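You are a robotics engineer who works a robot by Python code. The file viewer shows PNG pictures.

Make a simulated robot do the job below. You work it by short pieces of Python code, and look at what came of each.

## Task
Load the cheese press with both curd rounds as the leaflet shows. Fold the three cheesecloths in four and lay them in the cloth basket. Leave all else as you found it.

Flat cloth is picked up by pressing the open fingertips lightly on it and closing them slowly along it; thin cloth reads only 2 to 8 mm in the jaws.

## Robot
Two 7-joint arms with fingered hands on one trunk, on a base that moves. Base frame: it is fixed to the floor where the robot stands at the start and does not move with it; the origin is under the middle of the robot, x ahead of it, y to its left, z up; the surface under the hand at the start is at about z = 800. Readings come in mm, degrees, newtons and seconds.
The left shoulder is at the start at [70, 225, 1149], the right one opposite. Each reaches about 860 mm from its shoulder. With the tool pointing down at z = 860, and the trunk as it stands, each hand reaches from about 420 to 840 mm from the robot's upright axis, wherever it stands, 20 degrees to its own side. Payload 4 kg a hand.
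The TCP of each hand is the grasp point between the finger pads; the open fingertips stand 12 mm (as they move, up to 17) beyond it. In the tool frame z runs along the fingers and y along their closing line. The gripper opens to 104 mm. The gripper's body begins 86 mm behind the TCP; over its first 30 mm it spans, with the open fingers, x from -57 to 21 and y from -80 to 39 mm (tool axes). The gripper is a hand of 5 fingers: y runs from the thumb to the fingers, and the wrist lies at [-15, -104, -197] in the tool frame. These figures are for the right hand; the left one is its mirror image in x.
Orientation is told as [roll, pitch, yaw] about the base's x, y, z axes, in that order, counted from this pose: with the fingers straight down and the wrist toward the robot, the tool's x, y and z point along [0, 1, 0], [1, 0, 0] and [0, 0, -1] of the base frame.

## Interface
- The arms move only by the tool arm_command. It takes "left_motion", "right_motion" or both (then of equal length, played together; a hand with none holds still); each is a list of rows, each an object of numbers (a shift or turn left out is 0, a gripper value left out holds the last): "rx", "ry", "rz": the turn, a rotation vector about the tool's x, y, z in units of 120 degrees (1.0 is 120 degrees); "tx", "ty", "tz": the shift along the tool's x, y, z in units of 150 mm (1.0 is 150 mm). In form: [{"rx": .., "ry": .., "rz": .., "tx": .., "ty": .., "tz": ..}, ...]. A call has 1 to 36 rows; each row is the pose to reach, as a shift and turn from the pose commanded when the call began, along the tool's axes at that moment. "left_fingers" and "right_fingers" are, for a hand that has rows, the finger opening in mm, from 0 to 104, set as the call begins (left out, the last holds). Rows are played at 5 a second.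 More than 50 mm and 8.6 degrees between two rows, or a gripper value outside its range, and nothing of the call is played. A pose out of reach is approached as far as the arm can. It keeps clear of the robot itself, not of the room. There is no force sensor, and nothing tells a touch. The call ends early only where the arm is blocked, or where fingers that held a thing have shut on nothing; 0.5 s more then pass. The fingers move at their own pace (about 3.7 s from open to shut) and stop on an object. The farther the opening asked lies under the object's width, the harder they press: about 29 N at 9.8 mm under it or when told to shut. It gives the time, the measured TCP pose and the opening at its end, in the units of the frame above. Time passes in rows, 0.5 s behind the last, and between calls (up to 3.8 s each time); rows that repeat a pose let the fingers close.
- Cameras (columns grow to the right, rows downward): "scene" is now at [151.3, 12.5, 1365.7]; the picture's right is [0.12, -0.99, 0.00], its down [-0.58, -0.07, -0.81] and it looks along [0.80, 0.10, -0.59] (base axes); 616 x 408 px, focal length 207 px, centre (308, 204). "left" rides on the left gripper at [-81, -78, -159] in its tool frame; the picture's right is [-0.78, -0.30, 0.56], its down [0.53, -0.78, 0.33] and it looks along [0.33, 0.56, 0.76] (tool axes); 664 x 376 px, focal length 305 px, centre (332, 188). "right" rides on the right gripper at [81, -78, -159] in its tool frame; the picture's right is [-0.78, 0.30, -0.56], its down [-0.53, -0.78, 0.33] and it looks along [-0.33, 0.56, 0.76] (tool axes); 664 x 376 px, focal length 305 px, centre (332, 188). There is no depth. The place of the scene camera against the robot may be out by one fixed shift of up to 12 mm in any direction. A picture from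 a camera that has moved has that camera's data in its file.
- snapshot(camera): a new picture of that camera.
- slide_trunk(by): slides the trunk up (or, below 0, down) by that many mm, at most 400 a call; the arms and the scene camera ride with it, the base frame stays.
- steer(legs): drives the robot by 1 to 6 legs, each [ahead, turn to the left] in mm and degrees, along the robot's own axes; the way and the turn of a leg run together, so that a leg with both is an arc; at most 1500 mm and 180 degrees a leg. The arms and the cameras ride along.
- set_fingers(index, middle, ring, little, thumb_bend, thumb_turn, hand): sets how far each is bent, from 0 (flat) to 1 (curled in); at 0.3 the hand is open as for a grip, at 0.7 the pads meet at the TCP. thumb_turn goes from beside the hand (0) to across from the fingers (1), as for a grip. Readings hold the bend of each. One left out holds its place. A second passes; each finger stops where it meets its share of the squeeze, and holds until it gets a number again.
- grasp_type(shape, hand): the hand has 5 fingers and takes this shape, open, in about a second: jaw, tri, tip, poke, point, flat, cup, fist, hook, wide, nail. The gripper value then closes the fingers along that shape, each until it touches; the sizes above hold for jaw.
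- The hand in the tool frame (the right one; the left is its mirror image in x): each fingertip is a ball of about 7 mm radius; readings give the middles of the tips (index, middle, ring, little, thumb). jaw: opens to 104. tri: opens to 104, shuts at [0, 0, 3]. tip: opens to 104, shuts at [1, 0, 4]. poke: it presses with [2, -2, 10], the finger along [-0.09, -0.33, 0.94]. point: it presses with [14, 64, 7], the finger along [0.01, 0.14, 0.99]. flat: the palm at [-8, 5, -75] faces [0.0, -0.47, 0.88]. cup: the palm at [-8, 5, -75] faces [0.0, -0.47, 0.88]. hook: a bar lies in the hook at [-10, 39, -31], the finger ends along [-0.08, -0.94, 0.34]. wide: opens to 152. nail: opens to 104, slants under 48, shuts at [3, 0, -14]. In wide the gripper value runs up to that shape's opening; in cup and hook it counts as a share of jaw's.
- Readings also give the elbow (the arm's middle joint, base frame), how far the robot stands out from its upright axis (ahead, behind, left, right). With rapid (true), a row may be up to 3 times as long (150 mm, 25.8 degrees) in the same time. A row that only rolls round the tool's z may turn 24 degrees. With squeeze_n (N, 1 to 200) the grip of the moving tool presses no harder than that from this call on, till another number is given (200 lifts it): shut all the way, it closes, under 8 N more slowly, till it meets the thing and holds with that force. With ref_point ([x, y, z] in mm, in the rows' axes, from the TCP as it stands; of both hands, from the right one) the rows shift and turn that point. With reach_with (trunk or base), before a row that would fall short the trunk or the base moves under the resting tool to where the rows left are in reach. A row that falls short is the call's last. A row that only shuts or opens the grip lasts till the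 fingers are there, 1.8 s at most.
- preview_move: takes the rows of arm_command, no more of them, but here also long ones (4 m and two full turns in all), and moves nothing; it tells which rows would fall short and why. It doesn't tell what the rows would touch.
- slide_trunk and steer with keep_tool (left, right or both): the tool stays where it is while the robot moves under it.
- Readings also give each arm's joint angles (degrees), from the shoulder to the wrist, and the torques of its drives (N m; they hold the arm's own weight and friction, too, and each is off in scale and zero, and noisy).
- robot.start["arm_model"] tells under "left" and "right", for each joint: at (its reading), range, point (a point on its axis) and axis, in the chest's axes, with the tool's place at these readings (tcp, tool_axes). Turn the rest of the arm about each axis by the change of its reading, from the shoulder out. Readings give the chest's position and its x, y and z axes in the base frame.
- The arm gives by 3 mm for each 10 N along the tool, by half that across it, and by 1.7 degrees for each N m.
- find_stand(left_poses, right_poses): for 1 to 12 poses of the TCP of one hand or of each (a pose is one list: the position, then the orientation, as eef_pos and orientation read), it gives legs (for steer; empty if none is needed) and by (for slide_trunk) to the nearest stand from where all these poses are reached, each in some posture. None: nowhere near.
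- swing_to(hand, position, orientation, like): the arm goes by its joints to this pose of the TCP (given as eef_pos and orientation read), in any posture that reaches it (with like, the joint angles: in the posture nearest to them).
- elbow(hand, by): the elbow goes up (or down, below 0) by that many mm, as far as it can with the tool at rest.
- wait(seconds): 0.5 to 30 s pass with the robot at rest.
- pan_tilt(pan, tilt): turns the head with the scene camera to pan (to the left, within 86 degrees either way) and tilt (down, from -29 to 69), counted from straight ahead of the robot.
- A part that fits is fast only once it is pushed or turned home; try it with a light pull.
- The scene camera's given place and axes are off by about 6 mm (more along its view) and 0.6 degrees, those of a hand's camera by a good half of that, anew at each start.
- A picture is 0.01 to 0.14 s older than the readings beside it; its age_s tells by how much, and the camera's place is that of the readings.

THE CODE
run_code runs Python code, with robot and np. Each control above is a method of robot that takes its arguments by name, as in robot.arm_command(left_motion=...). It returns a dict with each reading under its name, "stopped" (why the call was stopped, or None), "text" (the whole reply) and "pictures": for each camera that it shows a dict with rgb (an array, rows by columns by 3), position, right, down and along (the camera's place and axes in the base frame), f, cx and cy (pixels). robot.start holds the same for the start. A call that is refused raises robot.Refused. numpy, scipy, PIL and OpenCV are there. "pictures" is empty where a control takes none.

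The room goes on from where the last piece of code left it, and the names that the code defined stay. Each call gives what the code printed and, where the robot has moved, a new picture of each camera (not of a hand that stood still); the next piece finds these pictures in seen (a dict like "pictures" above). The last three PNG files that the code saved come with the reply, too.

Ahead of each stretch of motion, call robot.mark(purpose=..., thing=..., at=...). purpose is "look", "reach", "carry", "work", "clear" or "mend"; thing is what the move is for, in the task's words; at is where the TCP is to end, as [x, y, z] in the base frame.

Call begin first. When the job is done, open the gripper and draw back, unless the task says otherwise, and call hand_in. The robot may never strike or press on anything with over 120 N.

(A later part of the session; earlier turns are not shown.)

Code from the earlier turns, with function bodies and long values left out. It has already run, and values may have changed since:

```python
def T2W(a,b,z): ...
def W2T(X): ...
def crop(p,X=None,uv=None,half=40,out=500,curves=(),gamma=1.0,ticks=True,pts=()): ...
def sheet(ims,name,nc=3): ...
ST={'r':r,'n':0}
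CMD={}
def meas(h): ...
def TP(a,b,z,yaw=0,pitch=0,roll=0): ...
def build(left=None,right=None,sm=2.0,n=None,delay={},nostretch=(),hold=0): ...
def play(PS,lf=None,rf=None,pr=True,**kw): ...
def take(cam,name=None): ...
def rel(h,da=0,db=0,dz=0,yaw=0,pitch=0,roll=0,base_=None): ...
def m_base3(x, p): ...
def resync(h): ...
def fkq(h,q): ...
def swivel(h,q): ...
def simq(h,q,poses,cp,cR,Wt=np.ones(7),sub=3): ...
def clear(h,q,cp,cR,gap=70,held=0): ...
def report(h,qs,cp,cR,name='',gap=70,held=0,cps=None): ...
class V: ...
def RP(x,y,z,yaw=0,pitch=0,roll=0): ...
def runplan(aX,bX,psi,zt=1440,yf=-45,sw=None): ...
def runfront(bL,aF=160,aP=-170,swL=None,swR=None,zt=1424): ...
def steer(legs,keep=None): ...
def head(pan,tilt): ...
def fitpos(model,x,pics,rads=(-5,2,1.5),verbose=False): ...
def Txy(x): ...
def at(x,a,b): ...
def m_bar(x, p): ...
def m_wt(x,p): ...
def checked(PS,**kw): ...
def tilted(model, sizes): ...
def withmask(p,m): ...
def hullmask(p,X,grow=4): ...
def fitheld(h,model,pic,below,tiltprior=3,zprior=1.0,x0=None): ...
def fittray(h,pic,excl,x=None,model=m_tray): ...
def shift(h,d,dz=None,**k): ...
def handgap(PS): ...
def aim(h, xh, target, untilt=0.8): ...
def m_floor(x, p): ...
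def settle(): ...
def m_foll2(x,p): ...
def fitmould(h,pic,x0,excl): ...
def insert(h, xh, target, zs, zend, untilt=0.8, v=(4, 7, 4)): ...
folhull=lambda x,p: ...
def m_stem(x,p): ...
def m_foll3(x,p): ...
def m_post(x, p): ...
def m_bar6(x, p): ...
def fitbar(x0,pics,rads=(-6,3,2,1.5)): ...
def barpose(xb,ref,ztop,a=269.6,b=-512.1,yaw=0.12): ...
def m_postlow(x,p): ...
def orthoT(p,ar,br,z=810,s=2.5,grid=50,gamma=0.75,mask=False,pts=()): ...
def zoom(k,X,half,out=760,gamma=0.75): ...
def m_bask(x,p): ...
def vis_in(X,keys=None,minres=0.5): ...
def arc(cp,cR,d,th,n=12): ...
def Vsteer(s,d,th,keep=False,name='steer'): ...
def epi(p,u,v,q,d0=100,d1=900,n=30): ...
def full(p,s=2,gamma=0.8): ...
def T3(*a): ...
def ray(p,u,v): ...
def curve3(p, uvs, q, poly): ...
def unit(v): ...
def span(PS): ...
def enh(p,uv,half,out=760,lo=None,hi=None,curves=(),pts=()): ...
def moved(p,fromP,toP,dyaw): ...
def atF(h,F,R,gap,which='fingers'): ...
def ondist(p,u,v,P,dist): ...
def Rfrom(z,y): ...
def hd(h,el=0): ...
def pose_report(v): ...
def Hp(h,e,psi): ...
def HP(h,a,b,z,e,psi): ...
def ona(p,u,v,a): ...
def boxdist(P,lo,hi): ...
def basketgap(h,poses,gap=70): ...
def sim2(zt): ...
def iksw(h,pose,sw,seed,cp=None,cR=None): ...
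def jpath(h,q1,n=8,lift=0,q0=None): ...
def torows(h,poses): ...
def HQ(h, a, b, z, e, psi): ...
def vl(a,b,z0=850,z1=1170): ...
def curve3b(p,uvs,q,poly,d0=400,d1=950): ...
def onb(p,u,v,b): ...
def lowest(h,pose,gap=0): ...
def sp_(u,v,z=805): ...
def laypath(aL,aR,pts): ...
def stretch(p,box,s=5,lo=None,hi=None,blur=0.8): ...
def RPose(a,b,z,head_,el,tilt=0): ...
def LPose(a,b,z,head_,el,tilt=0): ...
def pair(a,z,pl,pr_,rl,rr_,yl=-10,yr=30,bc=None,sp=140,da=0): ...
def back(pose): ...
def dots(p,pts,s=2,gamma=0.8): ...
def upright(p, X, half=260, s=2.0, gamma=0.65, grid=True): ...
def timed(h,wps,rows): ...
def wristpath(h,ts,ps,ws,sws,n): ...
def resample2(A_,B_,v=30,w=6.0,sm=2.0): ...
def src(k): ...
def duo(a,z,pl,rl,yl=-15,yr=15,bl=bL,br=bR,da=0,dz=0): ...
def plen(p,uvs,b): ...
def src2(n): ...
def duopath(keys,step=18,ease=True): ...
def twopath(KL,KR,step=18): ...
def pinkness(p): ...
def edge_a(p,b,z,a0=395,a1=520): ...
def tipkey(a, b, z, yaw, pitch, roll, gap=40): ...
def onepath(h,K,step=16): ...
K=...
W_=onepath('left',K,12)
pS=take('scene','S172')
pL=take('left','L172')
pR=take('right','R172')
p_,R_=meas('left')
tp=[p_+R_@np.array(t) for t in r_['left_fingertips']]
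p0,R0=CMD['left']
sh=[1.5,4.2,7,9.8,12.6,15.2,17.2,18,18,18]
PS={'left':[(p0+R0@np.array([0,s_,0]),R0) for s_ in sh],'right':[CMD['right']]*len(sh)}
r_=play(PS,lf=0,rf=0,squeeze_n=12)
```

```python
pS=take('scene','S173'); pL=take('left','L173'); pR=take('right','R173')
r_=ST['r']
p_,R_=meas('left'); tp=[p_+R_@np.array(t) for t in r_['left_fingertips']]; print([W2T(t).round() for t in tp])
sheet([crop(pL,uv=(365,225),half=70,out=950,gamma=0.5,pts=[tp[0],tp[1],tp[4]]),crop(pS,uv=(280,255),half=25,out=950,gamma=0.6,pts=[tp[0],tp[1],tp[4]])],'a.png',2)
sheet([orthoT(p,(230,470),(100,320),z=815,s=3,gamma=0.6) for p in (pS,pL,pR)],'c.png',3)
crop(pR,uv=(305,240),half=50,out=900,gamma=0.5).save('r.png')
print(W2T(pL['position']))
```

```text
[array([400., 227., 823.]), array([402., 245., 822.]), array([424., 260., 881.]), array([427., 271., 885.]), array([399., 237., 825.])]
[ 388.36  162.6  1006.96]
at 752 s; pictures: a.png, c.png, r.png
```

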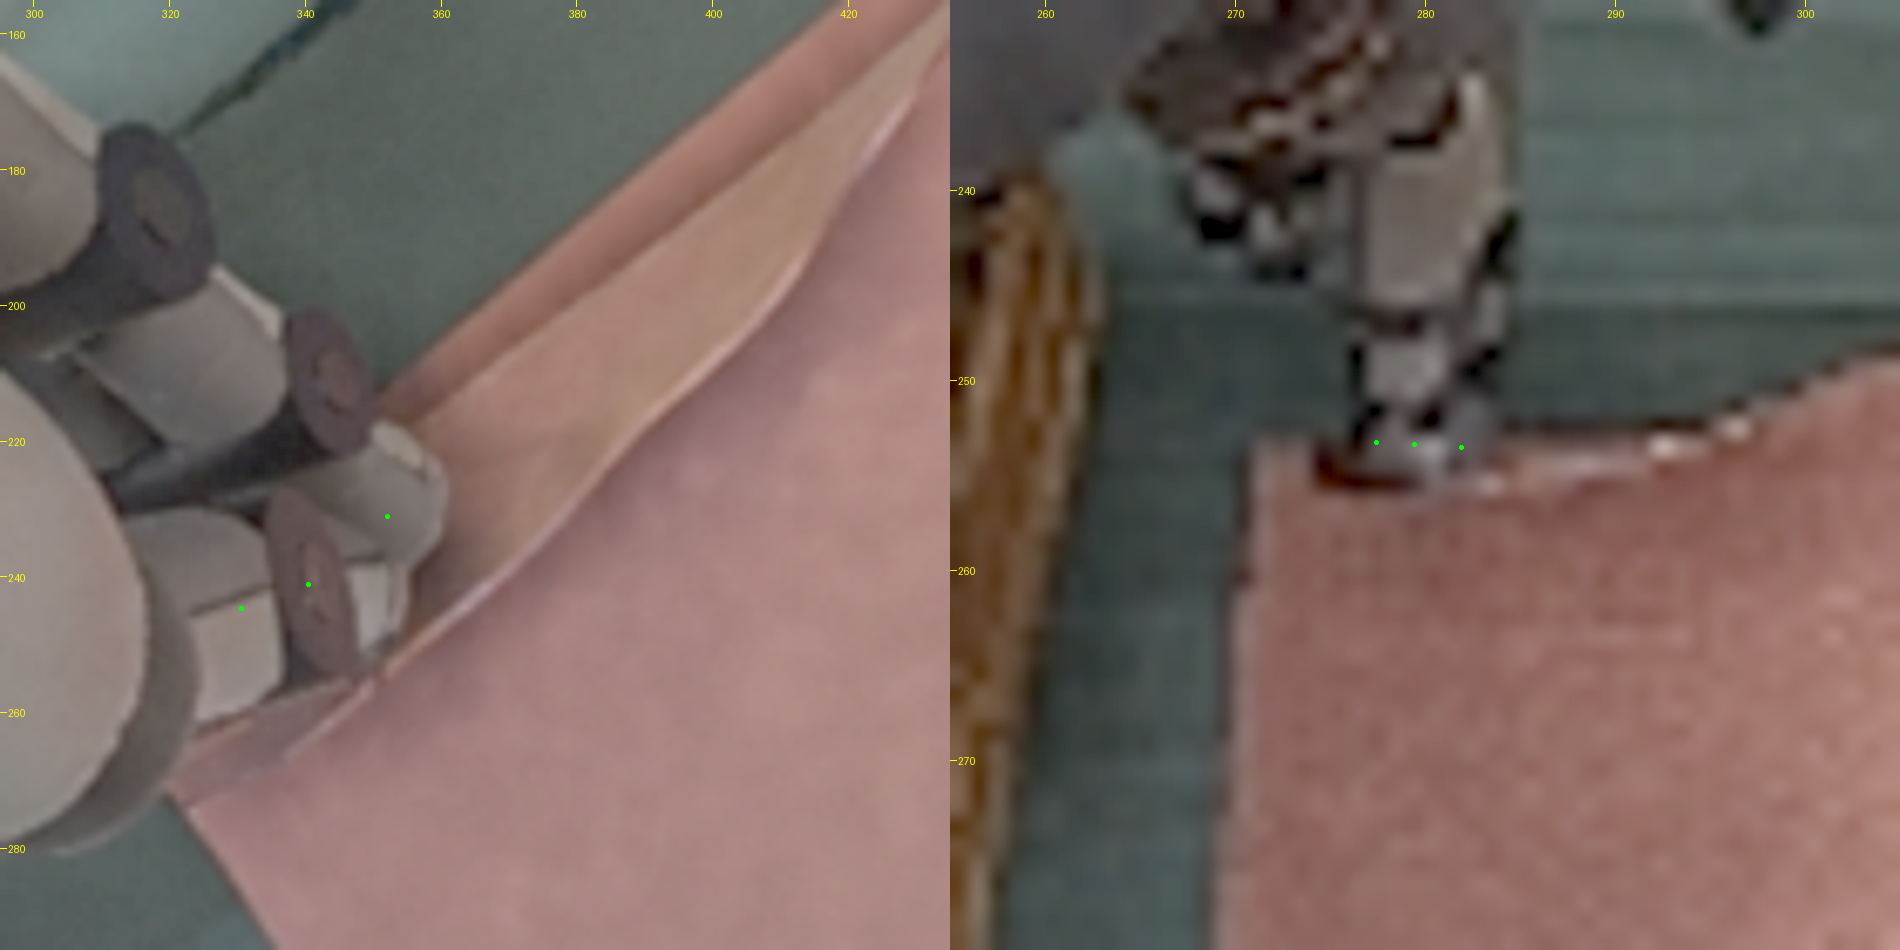

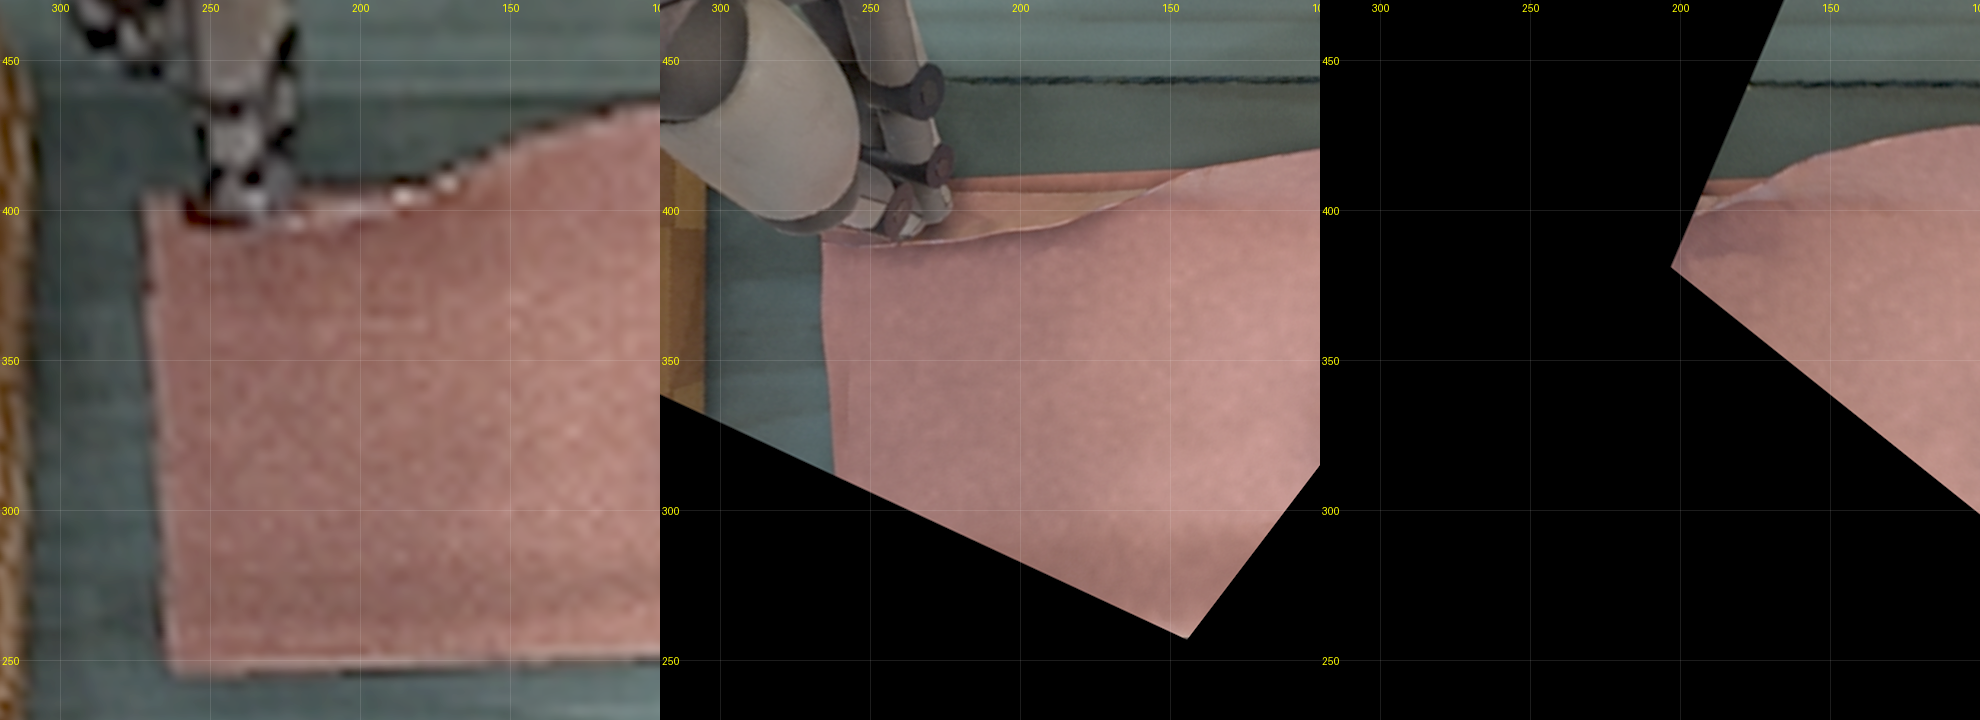

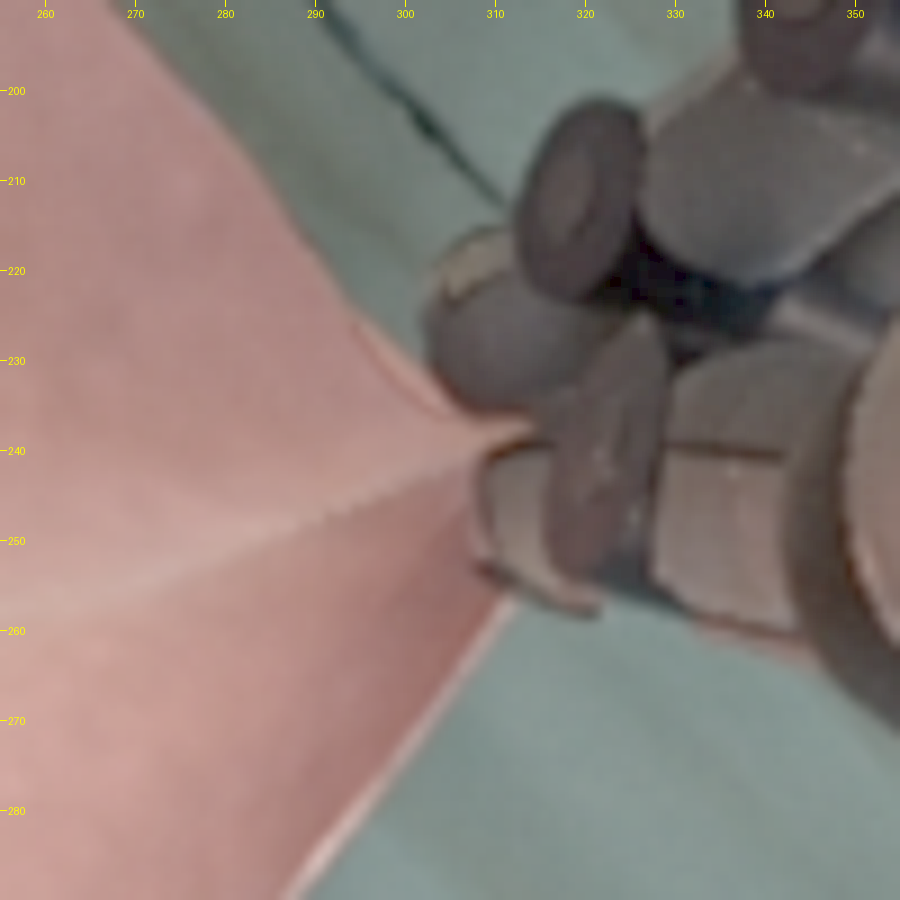

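```python
Lw=[TP(405,237,838,-6,20,-1)+(5,3),TP(405,240,838,-5,6,0)+(4,4),TP(404,242,826,-4,0,0)+(7,4),TP(404,242,817,-4,0,0)+(5,4)]
PS=build(left=Lw,sm=1.0)
for i,(p,R) in enumerate(PS['left']):
    g=min(40,5.6*(i+1))
    print(W2T(p).round(),W2T(p+R@np.array([0,-(g/2+7),3.6])).round(),W2T(p+R@np.array([0,g/2+7,4])).round())
print(basketgap('left',PS['left'],40))
robot.mark(purpose='mend',thing='pink cheesecloth: the left pinch missed; straddle the raised lip at the left corner',at=list(map(float,PS['left'][-1][0])))
r_=checked(PS,lf=40)
```

```text
[403. 237. 828.] [393. 238. 829.] [410. 236. 820.]
[404. 237. 833.] [391. 238. 834.] [414. 236. 824.]
[405. 237. 837.] [389. 239. 839.] [418. 236. 828.]
[405. 238. 838.] [387. 240. 840.] [421. 236. 829.]
[405. 239. 838.] [384. 241. 839.] [424. 237. 829.]
[405. 239. 838.] [381. 242. 838.] [428. 237. 830.]
[405. 240. 836.] [378. 243. 835.] [431. 238. 830.]
[404. 241. 830.] [377. 243. 827.] [431. 239. 825.]
[404. 242. 824.] [377. 244. 821.] [431. 240. 820.]
[404. 242. 819.] [377. 244. 816.] [431. 240. 815.]
[404. 242. 817.] [377. 244. 813.] [431. 240. 813.]
14.5
left(11)     arm leaf 387 post 562 | hand leaf 302 post 480 wall 477 | marg 40 J2 | L 515-567 | sw 54..56 end 54 [ 28  25 -61  79   7 -51  56]
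t 754.6 chest [-161.4, 86.3, 1373.3] hd 12.91
left T [404.4 241.6 816.7] oriT [ 0.   0.1 -4.2] err [ 0.4 -0.4 -0.3] gap 39.4 q [ 29  25 -62  78   7 -50  57] elbT [  86  467 1109]
at 755 s; pictures: scene, left
```

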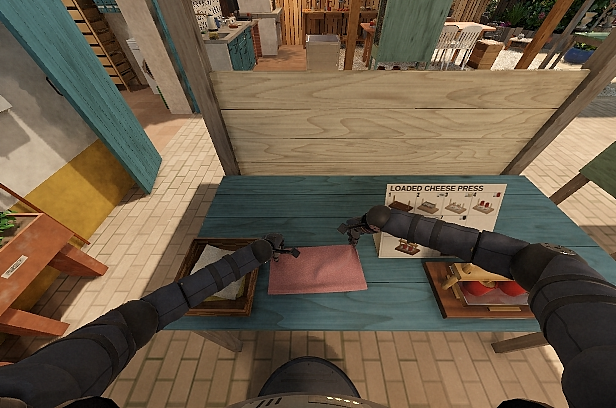

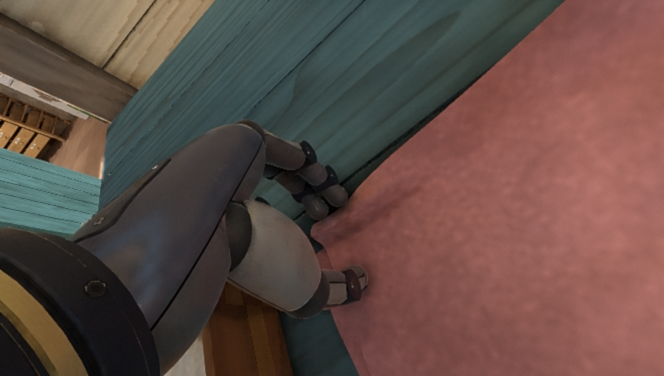

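```python
pS=take('scene','S174'); pL=take('left','L174'); pR=take('right','R174')
r_=ST['r']
p_,R_=meas('left'); tp=[p_+R_@np.array(t) for t in r_['left_fingertips']]; print([W2T(t).round() for t in tp])
sheet([crop(pL,uv=(350,225),half=70,out=950,gamma=0.5,pts=[tp[0],tp[1],tp[4]]),crop(pS,uv=(285,255),half=25,out=950,gamma=0.6,pts=[tp[0],tp[1],tp[4]])],'a.png',2)
sheet([orthoT(p,(230,470),(100,320),z=815,s=3,gamma=0.6) for p in (pS,pL,pR)],'c.png',3)
print(W2T(pL['position']),W2T(pR['position']))
for b in (255,240,220,200,180,160,140):
    print(b,[[round(float(edge_a(p,b,z,390,470)),1) for p in (pL,pR)] for z in (804,812,820,830)])
```

```text
[array([430., 231., 813.]), array([432., 249., 813.]), array([400., 267., 873.]), array([399., 278., 879.]), array([377., 243., 813.])]
[317.25 170.09 977.88] [ 338.79   18.44 1072.91]
255 [[452.7, nan], [427.9, nan], [402.7, nan], [411.2, nan]]
240 [[454.3, nan], [426.4, nan], [426.3, nan], [428.8, nan]]
220 [[435.4, nan], [429.2, nan], [423.0, nan], [422.0, nan]]
200 [[439.1, nan], [433.3, nan], [427.5, nan], [420.2, nan]]
180 [[441.4, 435.9], [435.6, 433.2], [429.9, nan], [422.8, nan]]
160 [[442.9, 436.4], [437.2, 433.5], [431.4, 430.2], [424.2, 426.8]]
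140 [[444.6, 437.0], [438.8, 433.9], [432.9, 431.0], [425.7, 427.3]]
at 755 s; pictures: a.png, c.png
```

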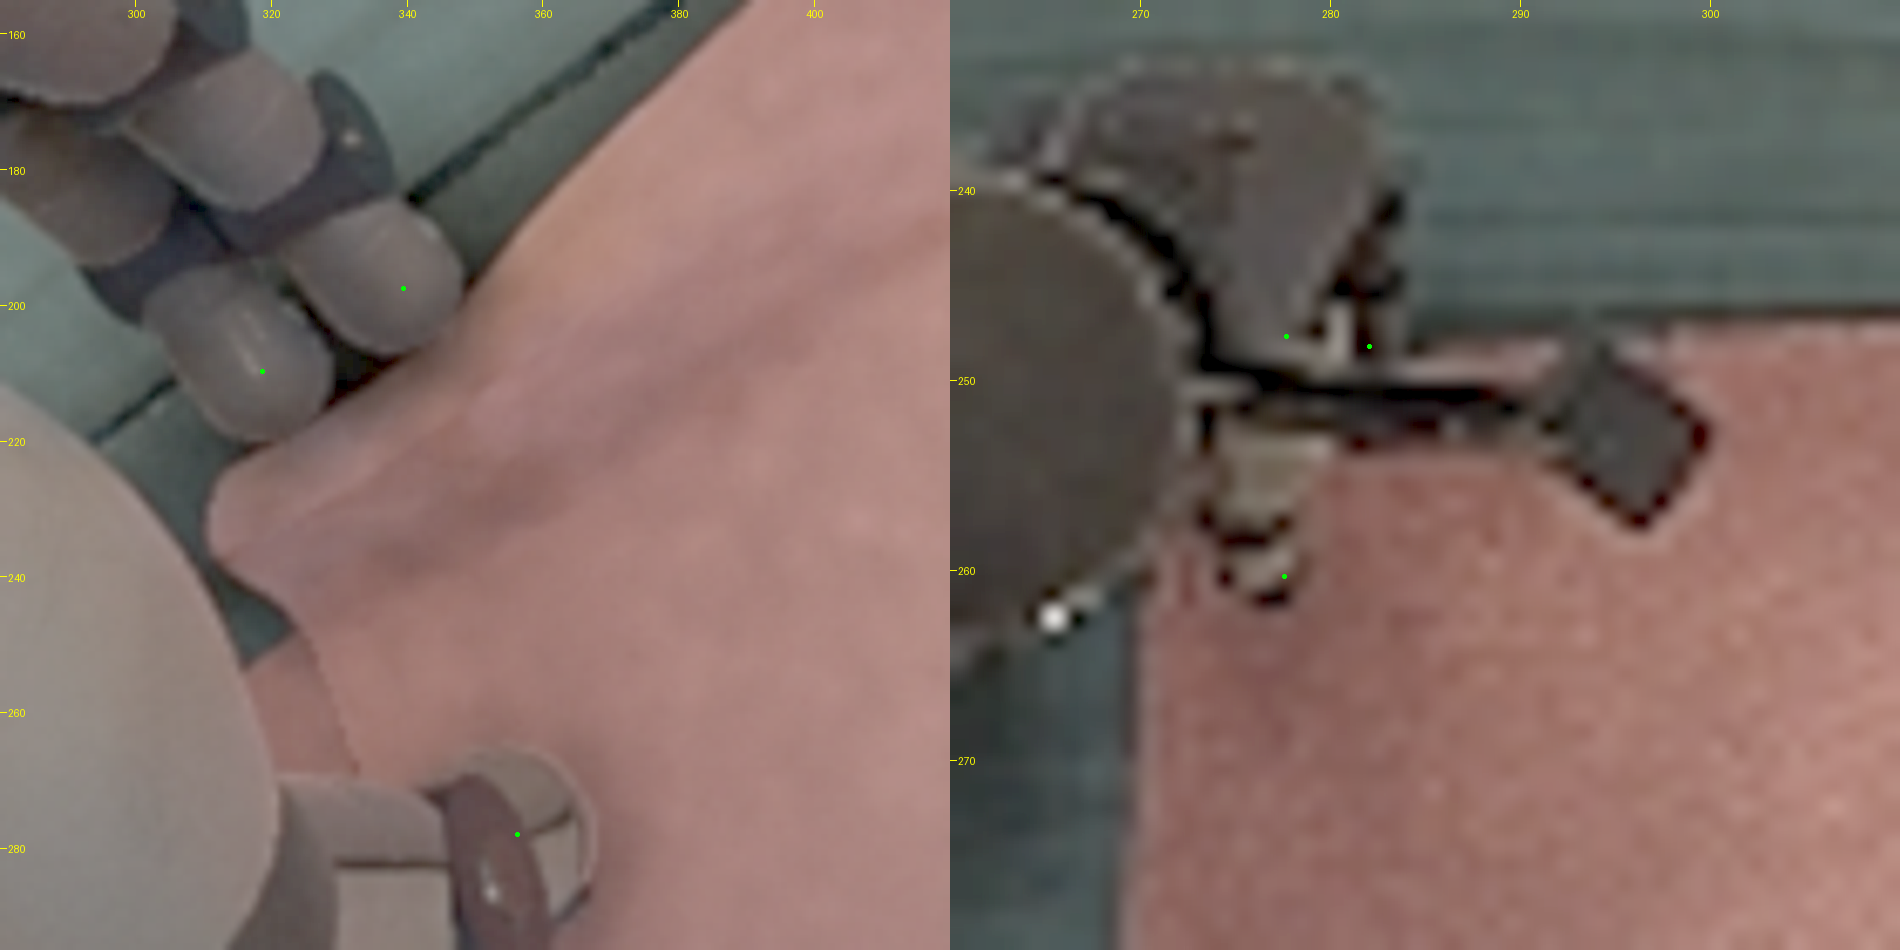

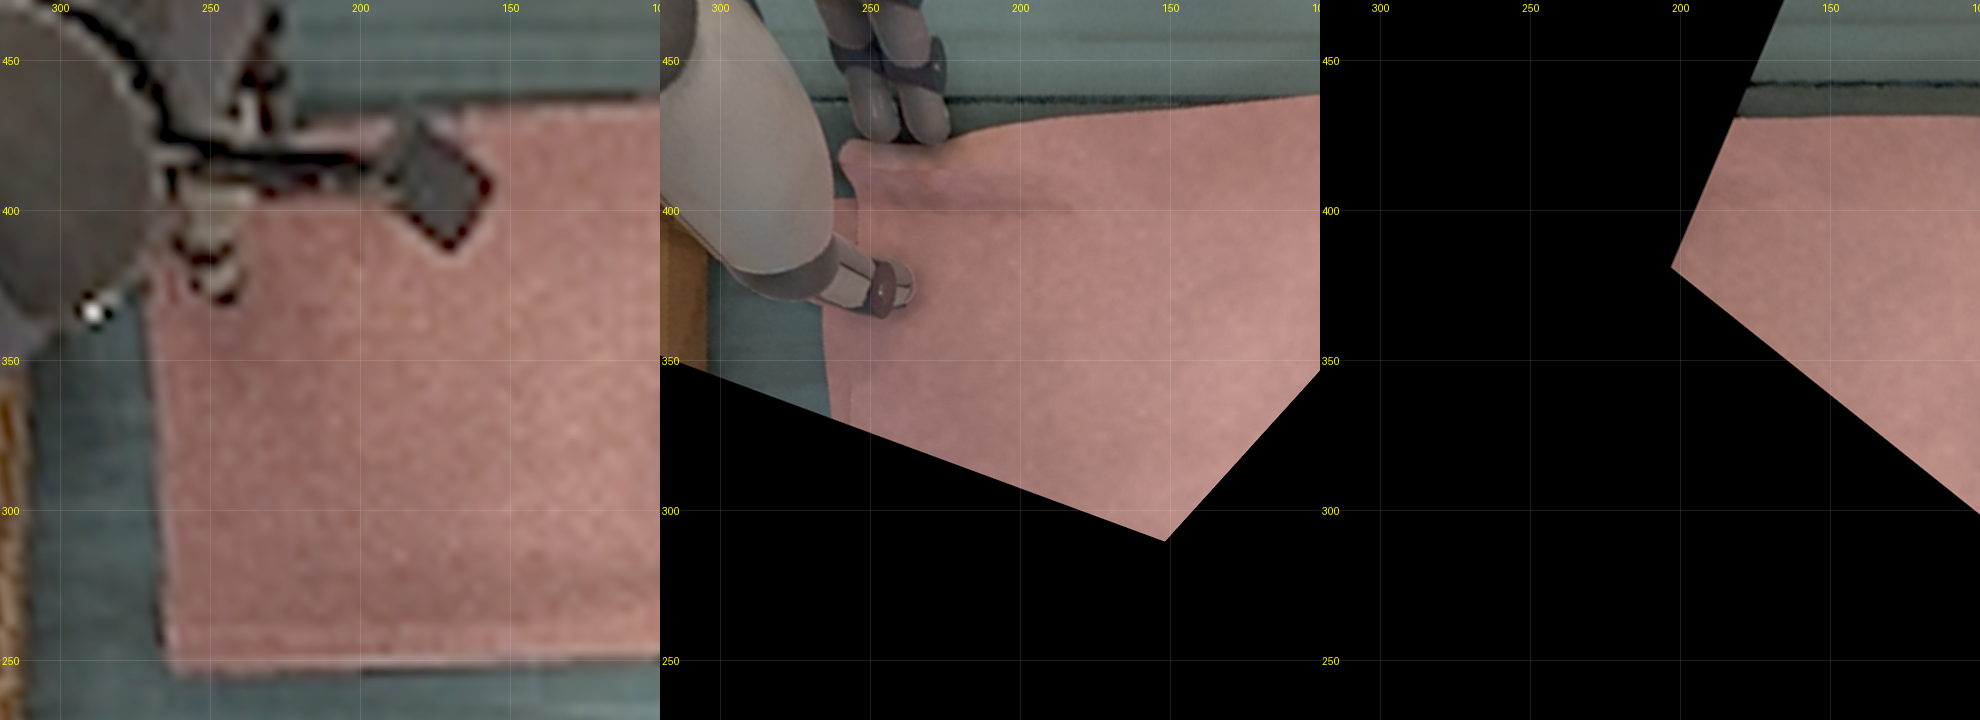

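```python
PS={'left':[TP(404+min(i,5)*0.4,242-min(i,5)*0.4,816.3,-4,0,0) for i in range(10)]}
robot.mark(purpose='mend',thing='pink cheesecloth: pinch the left corner of the top layer',at=list(map(float,PS['left'][-1][0])))
r_=play(PS,lf=0,squeeze_n=12)
print(r_['left_fingertips'],r_['right_fingertips'])
```

```text
t 758.6 chest [-161.3, 86.2, 1373.3] hd 12.91
left T [405.8 239.6 816.1] oriT [ 0.   0.1 -4.2] err [-0.2 -0.4 -0.2] gap 0.0 q [ 29  24 -62  78   7 -50  57] elbT [  88  465 1108]
[[-9.4, -1.1, 2.4], [8.6, -0.2, 3.9], [24.5, -4.5, -65.1], [37.1, -4.3, -69.8], [0.2, -5.8, 3.1]] [[9.6, 1.9, 4.6], [-8.0, -2.3, 2.9], [-24.8, -5.1, -65.6], [-36.7, -5.2, -69.7], [1.2, -6.3, 3.8]]
at 759 s; pictures: scene, left
```

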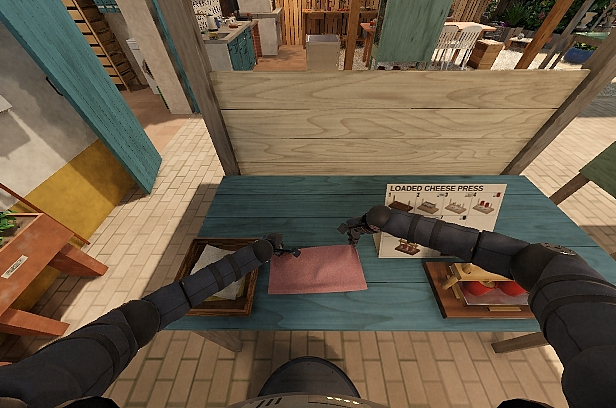

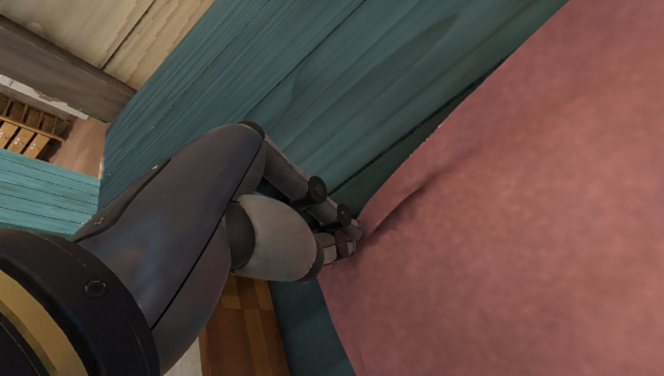

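```python
pS=take('scene','S175'); pL=take('left','L175'); pR=take('right','R175')
r_=ST['r']
p_,R_=meas('left'); tp=[p_+R_@np.array(t) for t in r_['left_fingertips']]; print([W2T(t).round() for t in tp])
p2,R2=meas('right'); tq=[p2+R2@np.array(t) for t in r_['right_fingertips']]; print([W2T(t).round() for t in tq])
sheet([crop(pL,uv=(355,235),half=50,out=950,gamma=0.5),crop(pS,uv=(285,255),half=25,out=950,gamma=0.6,pts=[tp[0],tp[1],tp[4]])],'a.png',2)
sheet([orthoT(p,(230,470),(-130,320),z=815,s=2.1,gamma=0.6) for p in (pS,pL,pR)],'c.png',2)
for b in (210,190,170,140,110,80,50,20,0,-20):
    print(b,[[round(float(edge_a(p,b,z,380,490)),1) for p in (pS,pL,pR)] for z in (812,830,850,880)])
```

```text
[array([404., 230., 814.]), array([406., 248., 812.]), array([403., 264., 881.]), array([404., 277., 886.]), array([400., 240., 813.])]
[array([403., -35., 895.]), array([405., -53., 898.]), array([420., -66., 965.]), array([424., -77., 969.]), array([398., -46., 897.])]
210 [[418.3, 418.3, nan], [408.3, 405.9, nan], [397.7, 391.5, nan], [383.1, 401.8, nan]]
190 [[419.7, 423.5, nan], [408.5, 411.4, nan], [396.2, 398.1, nan], [nan, nan, nan]]
170 [[402.8, 427.7, 423.7], [392.8, 415.8, 416.6], [382.7, 402.5, nan], [388.9, 382.7, nan]]
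140 [[439.3, 434.3, 429.0], [428.8, 422.4, 421.6], [417.1, 408.9, 413.0], [399.6, 388.5, 400.5]]
110 [[443.8, 439.0, 432.3], [433.2, 427.0, 425.3], [421.5, 413.2, 417.5], [403.8, 392.7, 405.2]]
80 [[445.6, 443.1, 433.2], [435.1, 430.8, 426.8], [423.3, nan, 419.3], [405.6, nan, 408.3]]
50 [[448.0, nan, 432.0], [437.3, nan, 425.5], [425.5, nan, 418.6], [408.0, nan, 408.2]]
20 [[451.3, nan, 430.8], [440.3, nan, 424.5], [428.3, nan, 417.4], [410.5, nan, 406.9]]
0 [[452.0, nan, 429.9], [441.0, nan, 423.6], [429.0, nan, 416.7], [411.6, nan, 406.0]]
-20 [[453.5, nan, 428.6], [442.8, nan, 422.4], [430.9, nan, 415.3], [412.8, nan, 404.3]]
at 759 s; pictures: a.png, c.png
```

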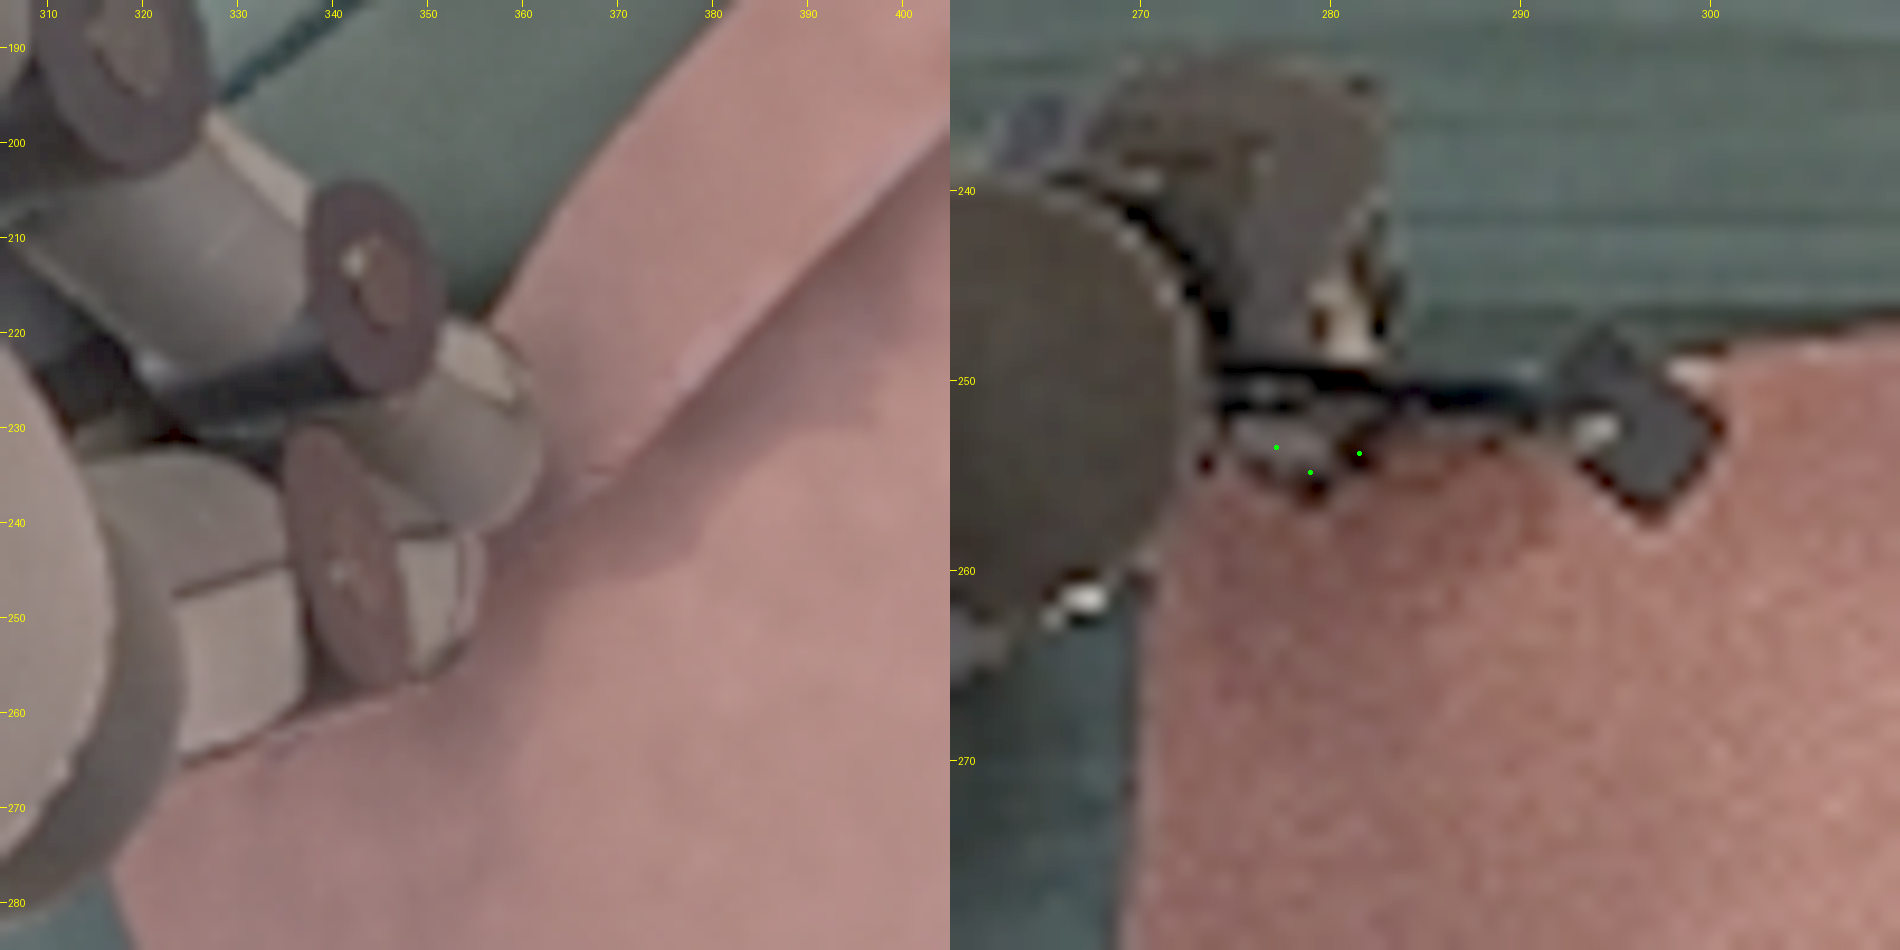

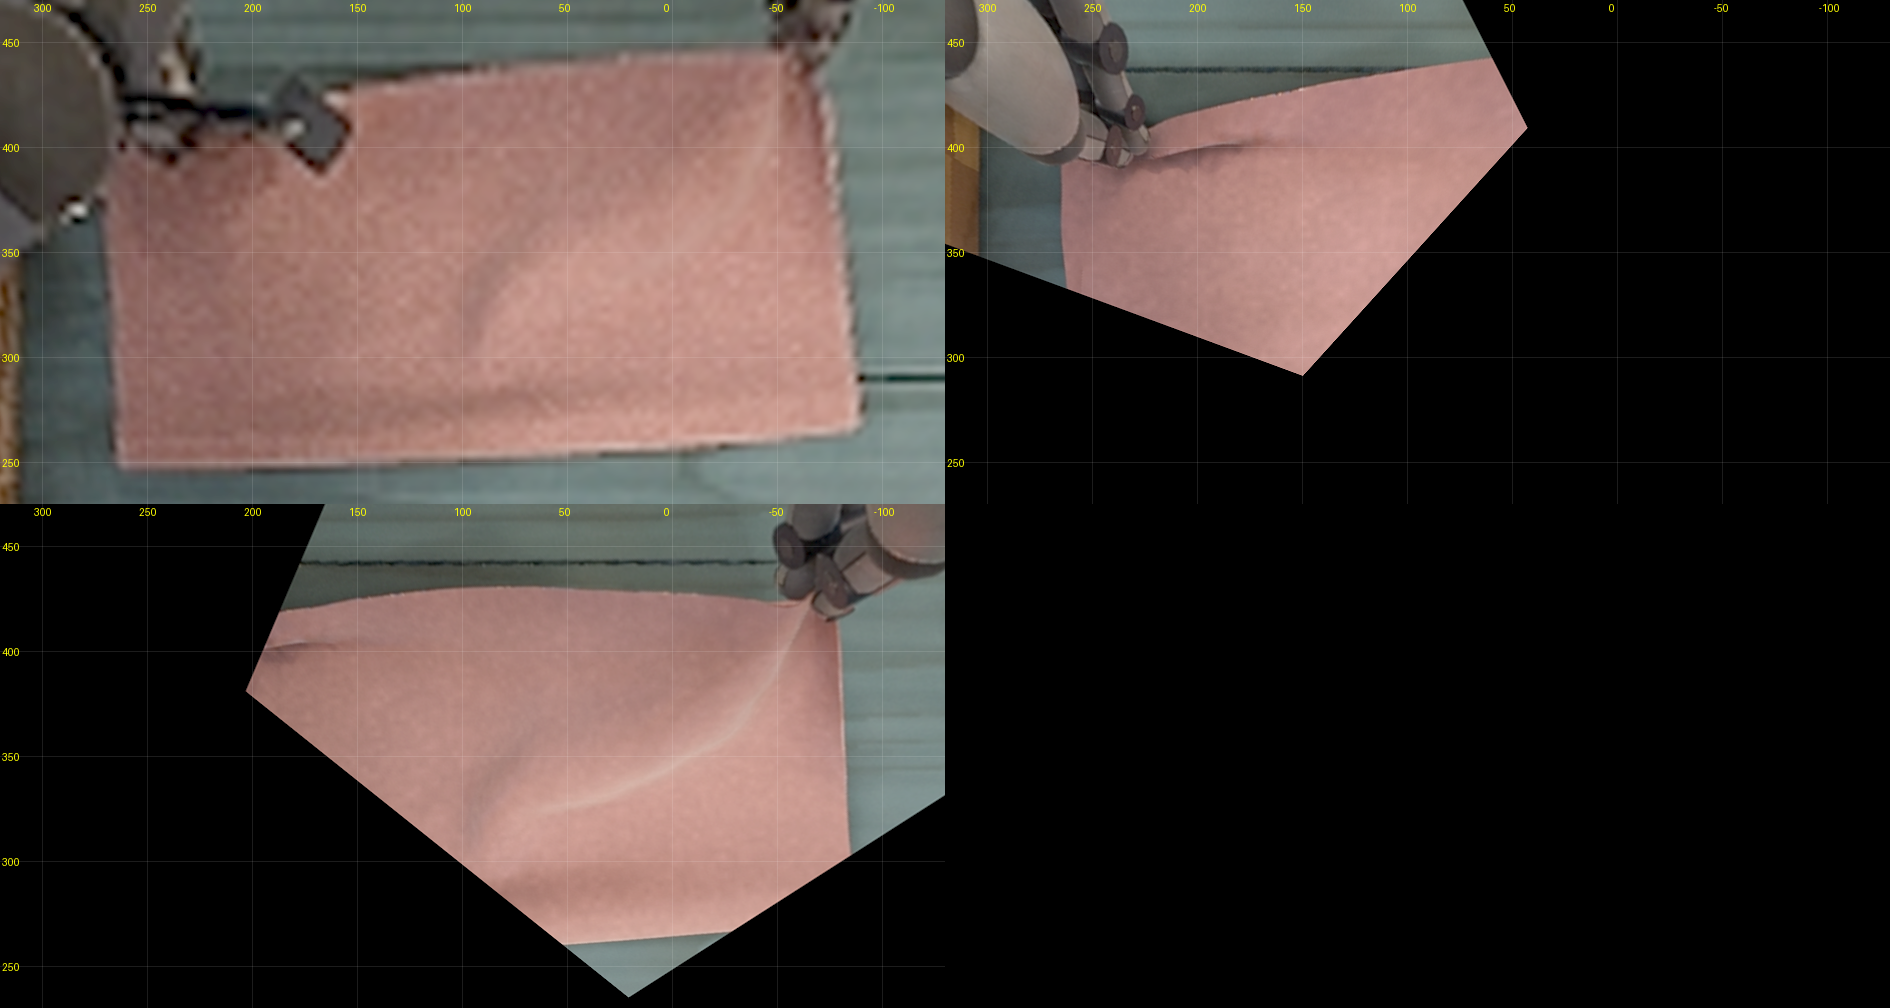

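```python
KL=[(406,240,816.3,-4,0,0),(402,242,838,-3,3,0),(393,244,866,-2,8,0)]
KR=[(405,-45,900,16,12,0),(402,-47,900,12,12,0),(395,-50,902,7,13,0)]
PS=twopath(KL,KR,13); print(span(PS),len(PS['left']))
robot.mark(purpose='mend',thing='pink cheesecloth: lift the top layer by both corners to lay it true',at=list(map(float,T2W(393,244,866))))
r_=checked(PS); print(r_['left_fingertips'],r_['right_fingertips'])
```

```text
[296. 296. 295. 296. 296.] 5
left(5)      arm leaf 413 post 561 | hand leaf 323 post 478 wall 490 | marg 47 J2 | L 494-519 | sw 55..55 end 55 [ 33  27 -60  86  19 -64  52]
right(5)     arm leaf 167 post 181 | hand leaf 59 post 255 wall 476 | marg 54 J4 | L 482-491 | sw 82..83 end 82 [ 53  39 -83  90  41 -58  54]
t 760.1 chest [-161.3, 86.2, 1373.0] hd 12.91
left T [393.4 243.6 865.6] oriT [ 0.   8.  -2.1] err [ 0.4 -0.4 -0.4] gap 0.0 q [ 33  27 -61  86  19 -64  53] elbT [ 104  482 1127]
right T [394.5 -50.2 902.3] oriT [ 0.2 13.2  7.1] err [-0.5 -0.2  0.3] gap 0.0 q [ 54  39 -84  90  42 -58  55] elbT [ 150 -297 1217]
[[-8.3, 1.1, 4.8], [9.2, 4.4, 3.5], [24.7, -7.2, -58.4], [36.2, -8.5, -63.3], [0.6, -7.3, 3.6]] [[9.6, 1.9, 4.6], [-8.0, -2.3, 2.9], [-24.8, -5.1, -65.6], [-36.7, -5.2, -69.7], [1.2, -6.3, 3.8]]
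at 760 s; pictures: scene, right, left
```

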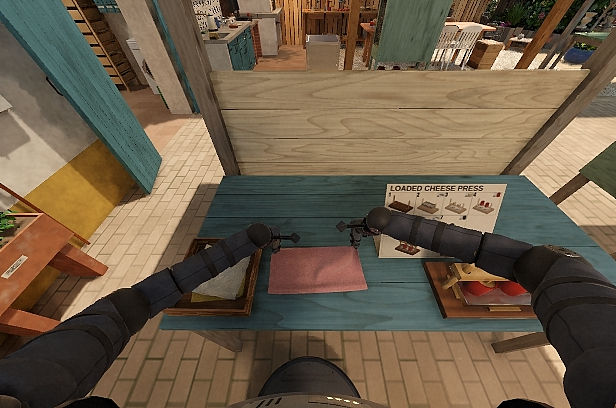

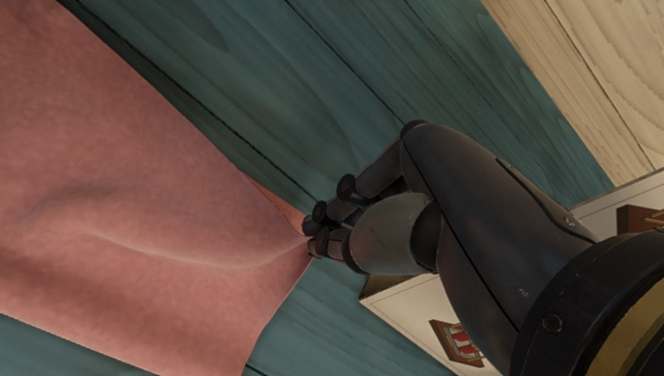

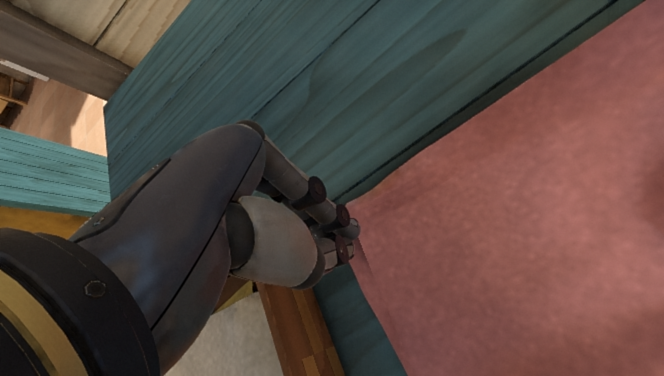

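```python
pS=take('scene','S176'); pL=take('left','L176'); pR=take('right','R176')
sheet([orthoT(p,(230,470),(-130,320),z=805,s=2.1,gamma=0.6) for p in (pS,pL,pR)]+[orthoT(pL,(350,460),(140,300),z=805,s=4.6,gamma=0.55)],'c.png',2)
crop(pL,uv=(385,220),half=70,out=950,gamma=0.5).save('a.png')
for b in (240,225,210,190,170,140,110,80,50,20,0,-20):
    print(b,[[round(float(edge_a(p,b,z,380,490)),1) for p in (pS,pL,pR)] for z in (804,815,830,850,880)])
print(W2T(pL['position']),W2T(pR['position']))
```

```text
240 [[445.4, 436.8, nan], [441.5, 432.5, nan], [438.3, 426.4, nan], [467.7, 419.2, nan], [434.9, 395.0, nan]]
225 [[442.5, 435.8, nan], [435.8, 431.0, nan], [426.8, 424.5, nan], [415.7, 416.0, nan], [399.4, 403.1, nan]]
210 [[442.8, 437.3, nan], [436.2, 432.0, nan], [427.3, 424.8, nan], [415.4, 415.4, nan], [398.0, 401.9, nan]]
190 [[444.3, 438.5, 437.9], [437.7, 433.4, nan], [428.9, 426.4, nan], [417.3, 417.2, nan], [399.5, 403.3, nan]]
170 [[445.1, 439.3, 437.4], [438.7, 434.2, 433.8], [430.0, 427.2, 428.8], [418.4, 417.9, nan], [400.9, 404.0, nan]]
140 [[445.0, 438.0, 435.5], [438.5, 432.8, 432.1], [429.7, 425.9, 427.2], [417.9, 416.8, 420.9], [400.4, 403.0, 411.3]]
110 [[447.2, 437.3, 433.4], [440.8, 432.3, 430.3], [431.9, 425.4, 425.4], [420.2, 416.3, 419.1], [402.6, 402.3, 409.8]]
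80 [[447.7, 436.7, 430.2], [441.2, 431.7, 427.0], [432.4, 424.5, 422.6], [420.5, 415.4, 416.6], [402.8, 401.7, 407.7]]
50 [[448.3, 436.0, 427.4], [441.9, 431.0, 424.1], [433.1, 424.3, 419.6], [421.4, 415.1, 413.6], [403.8, nan, 404.6]]
20 [[449.7, 435.6, 423.9], [443.2, nan, 420.6], [434.2, nan, 416.1], [422.4, nan, 410.1], [404.7, nan, 401.2]]
0 [[450.0, nan, 424.4], [443.4, nan, 421.2], [434.4, nan, 416.7], [422.6, nan, 410.9], [405.0, nan, 402.0]]
-20 [[450.8, nan, 426.0], [444.7, nan, 422.8], [435.8, nan, 418.4], [423.8, nan, 412.5], [405.8, nan, 403.8]]
[ 331.54  168.2  1036.35] [ 342.45   21.84 1076.65]
at 760 s; pictures: c.png, a.png
```

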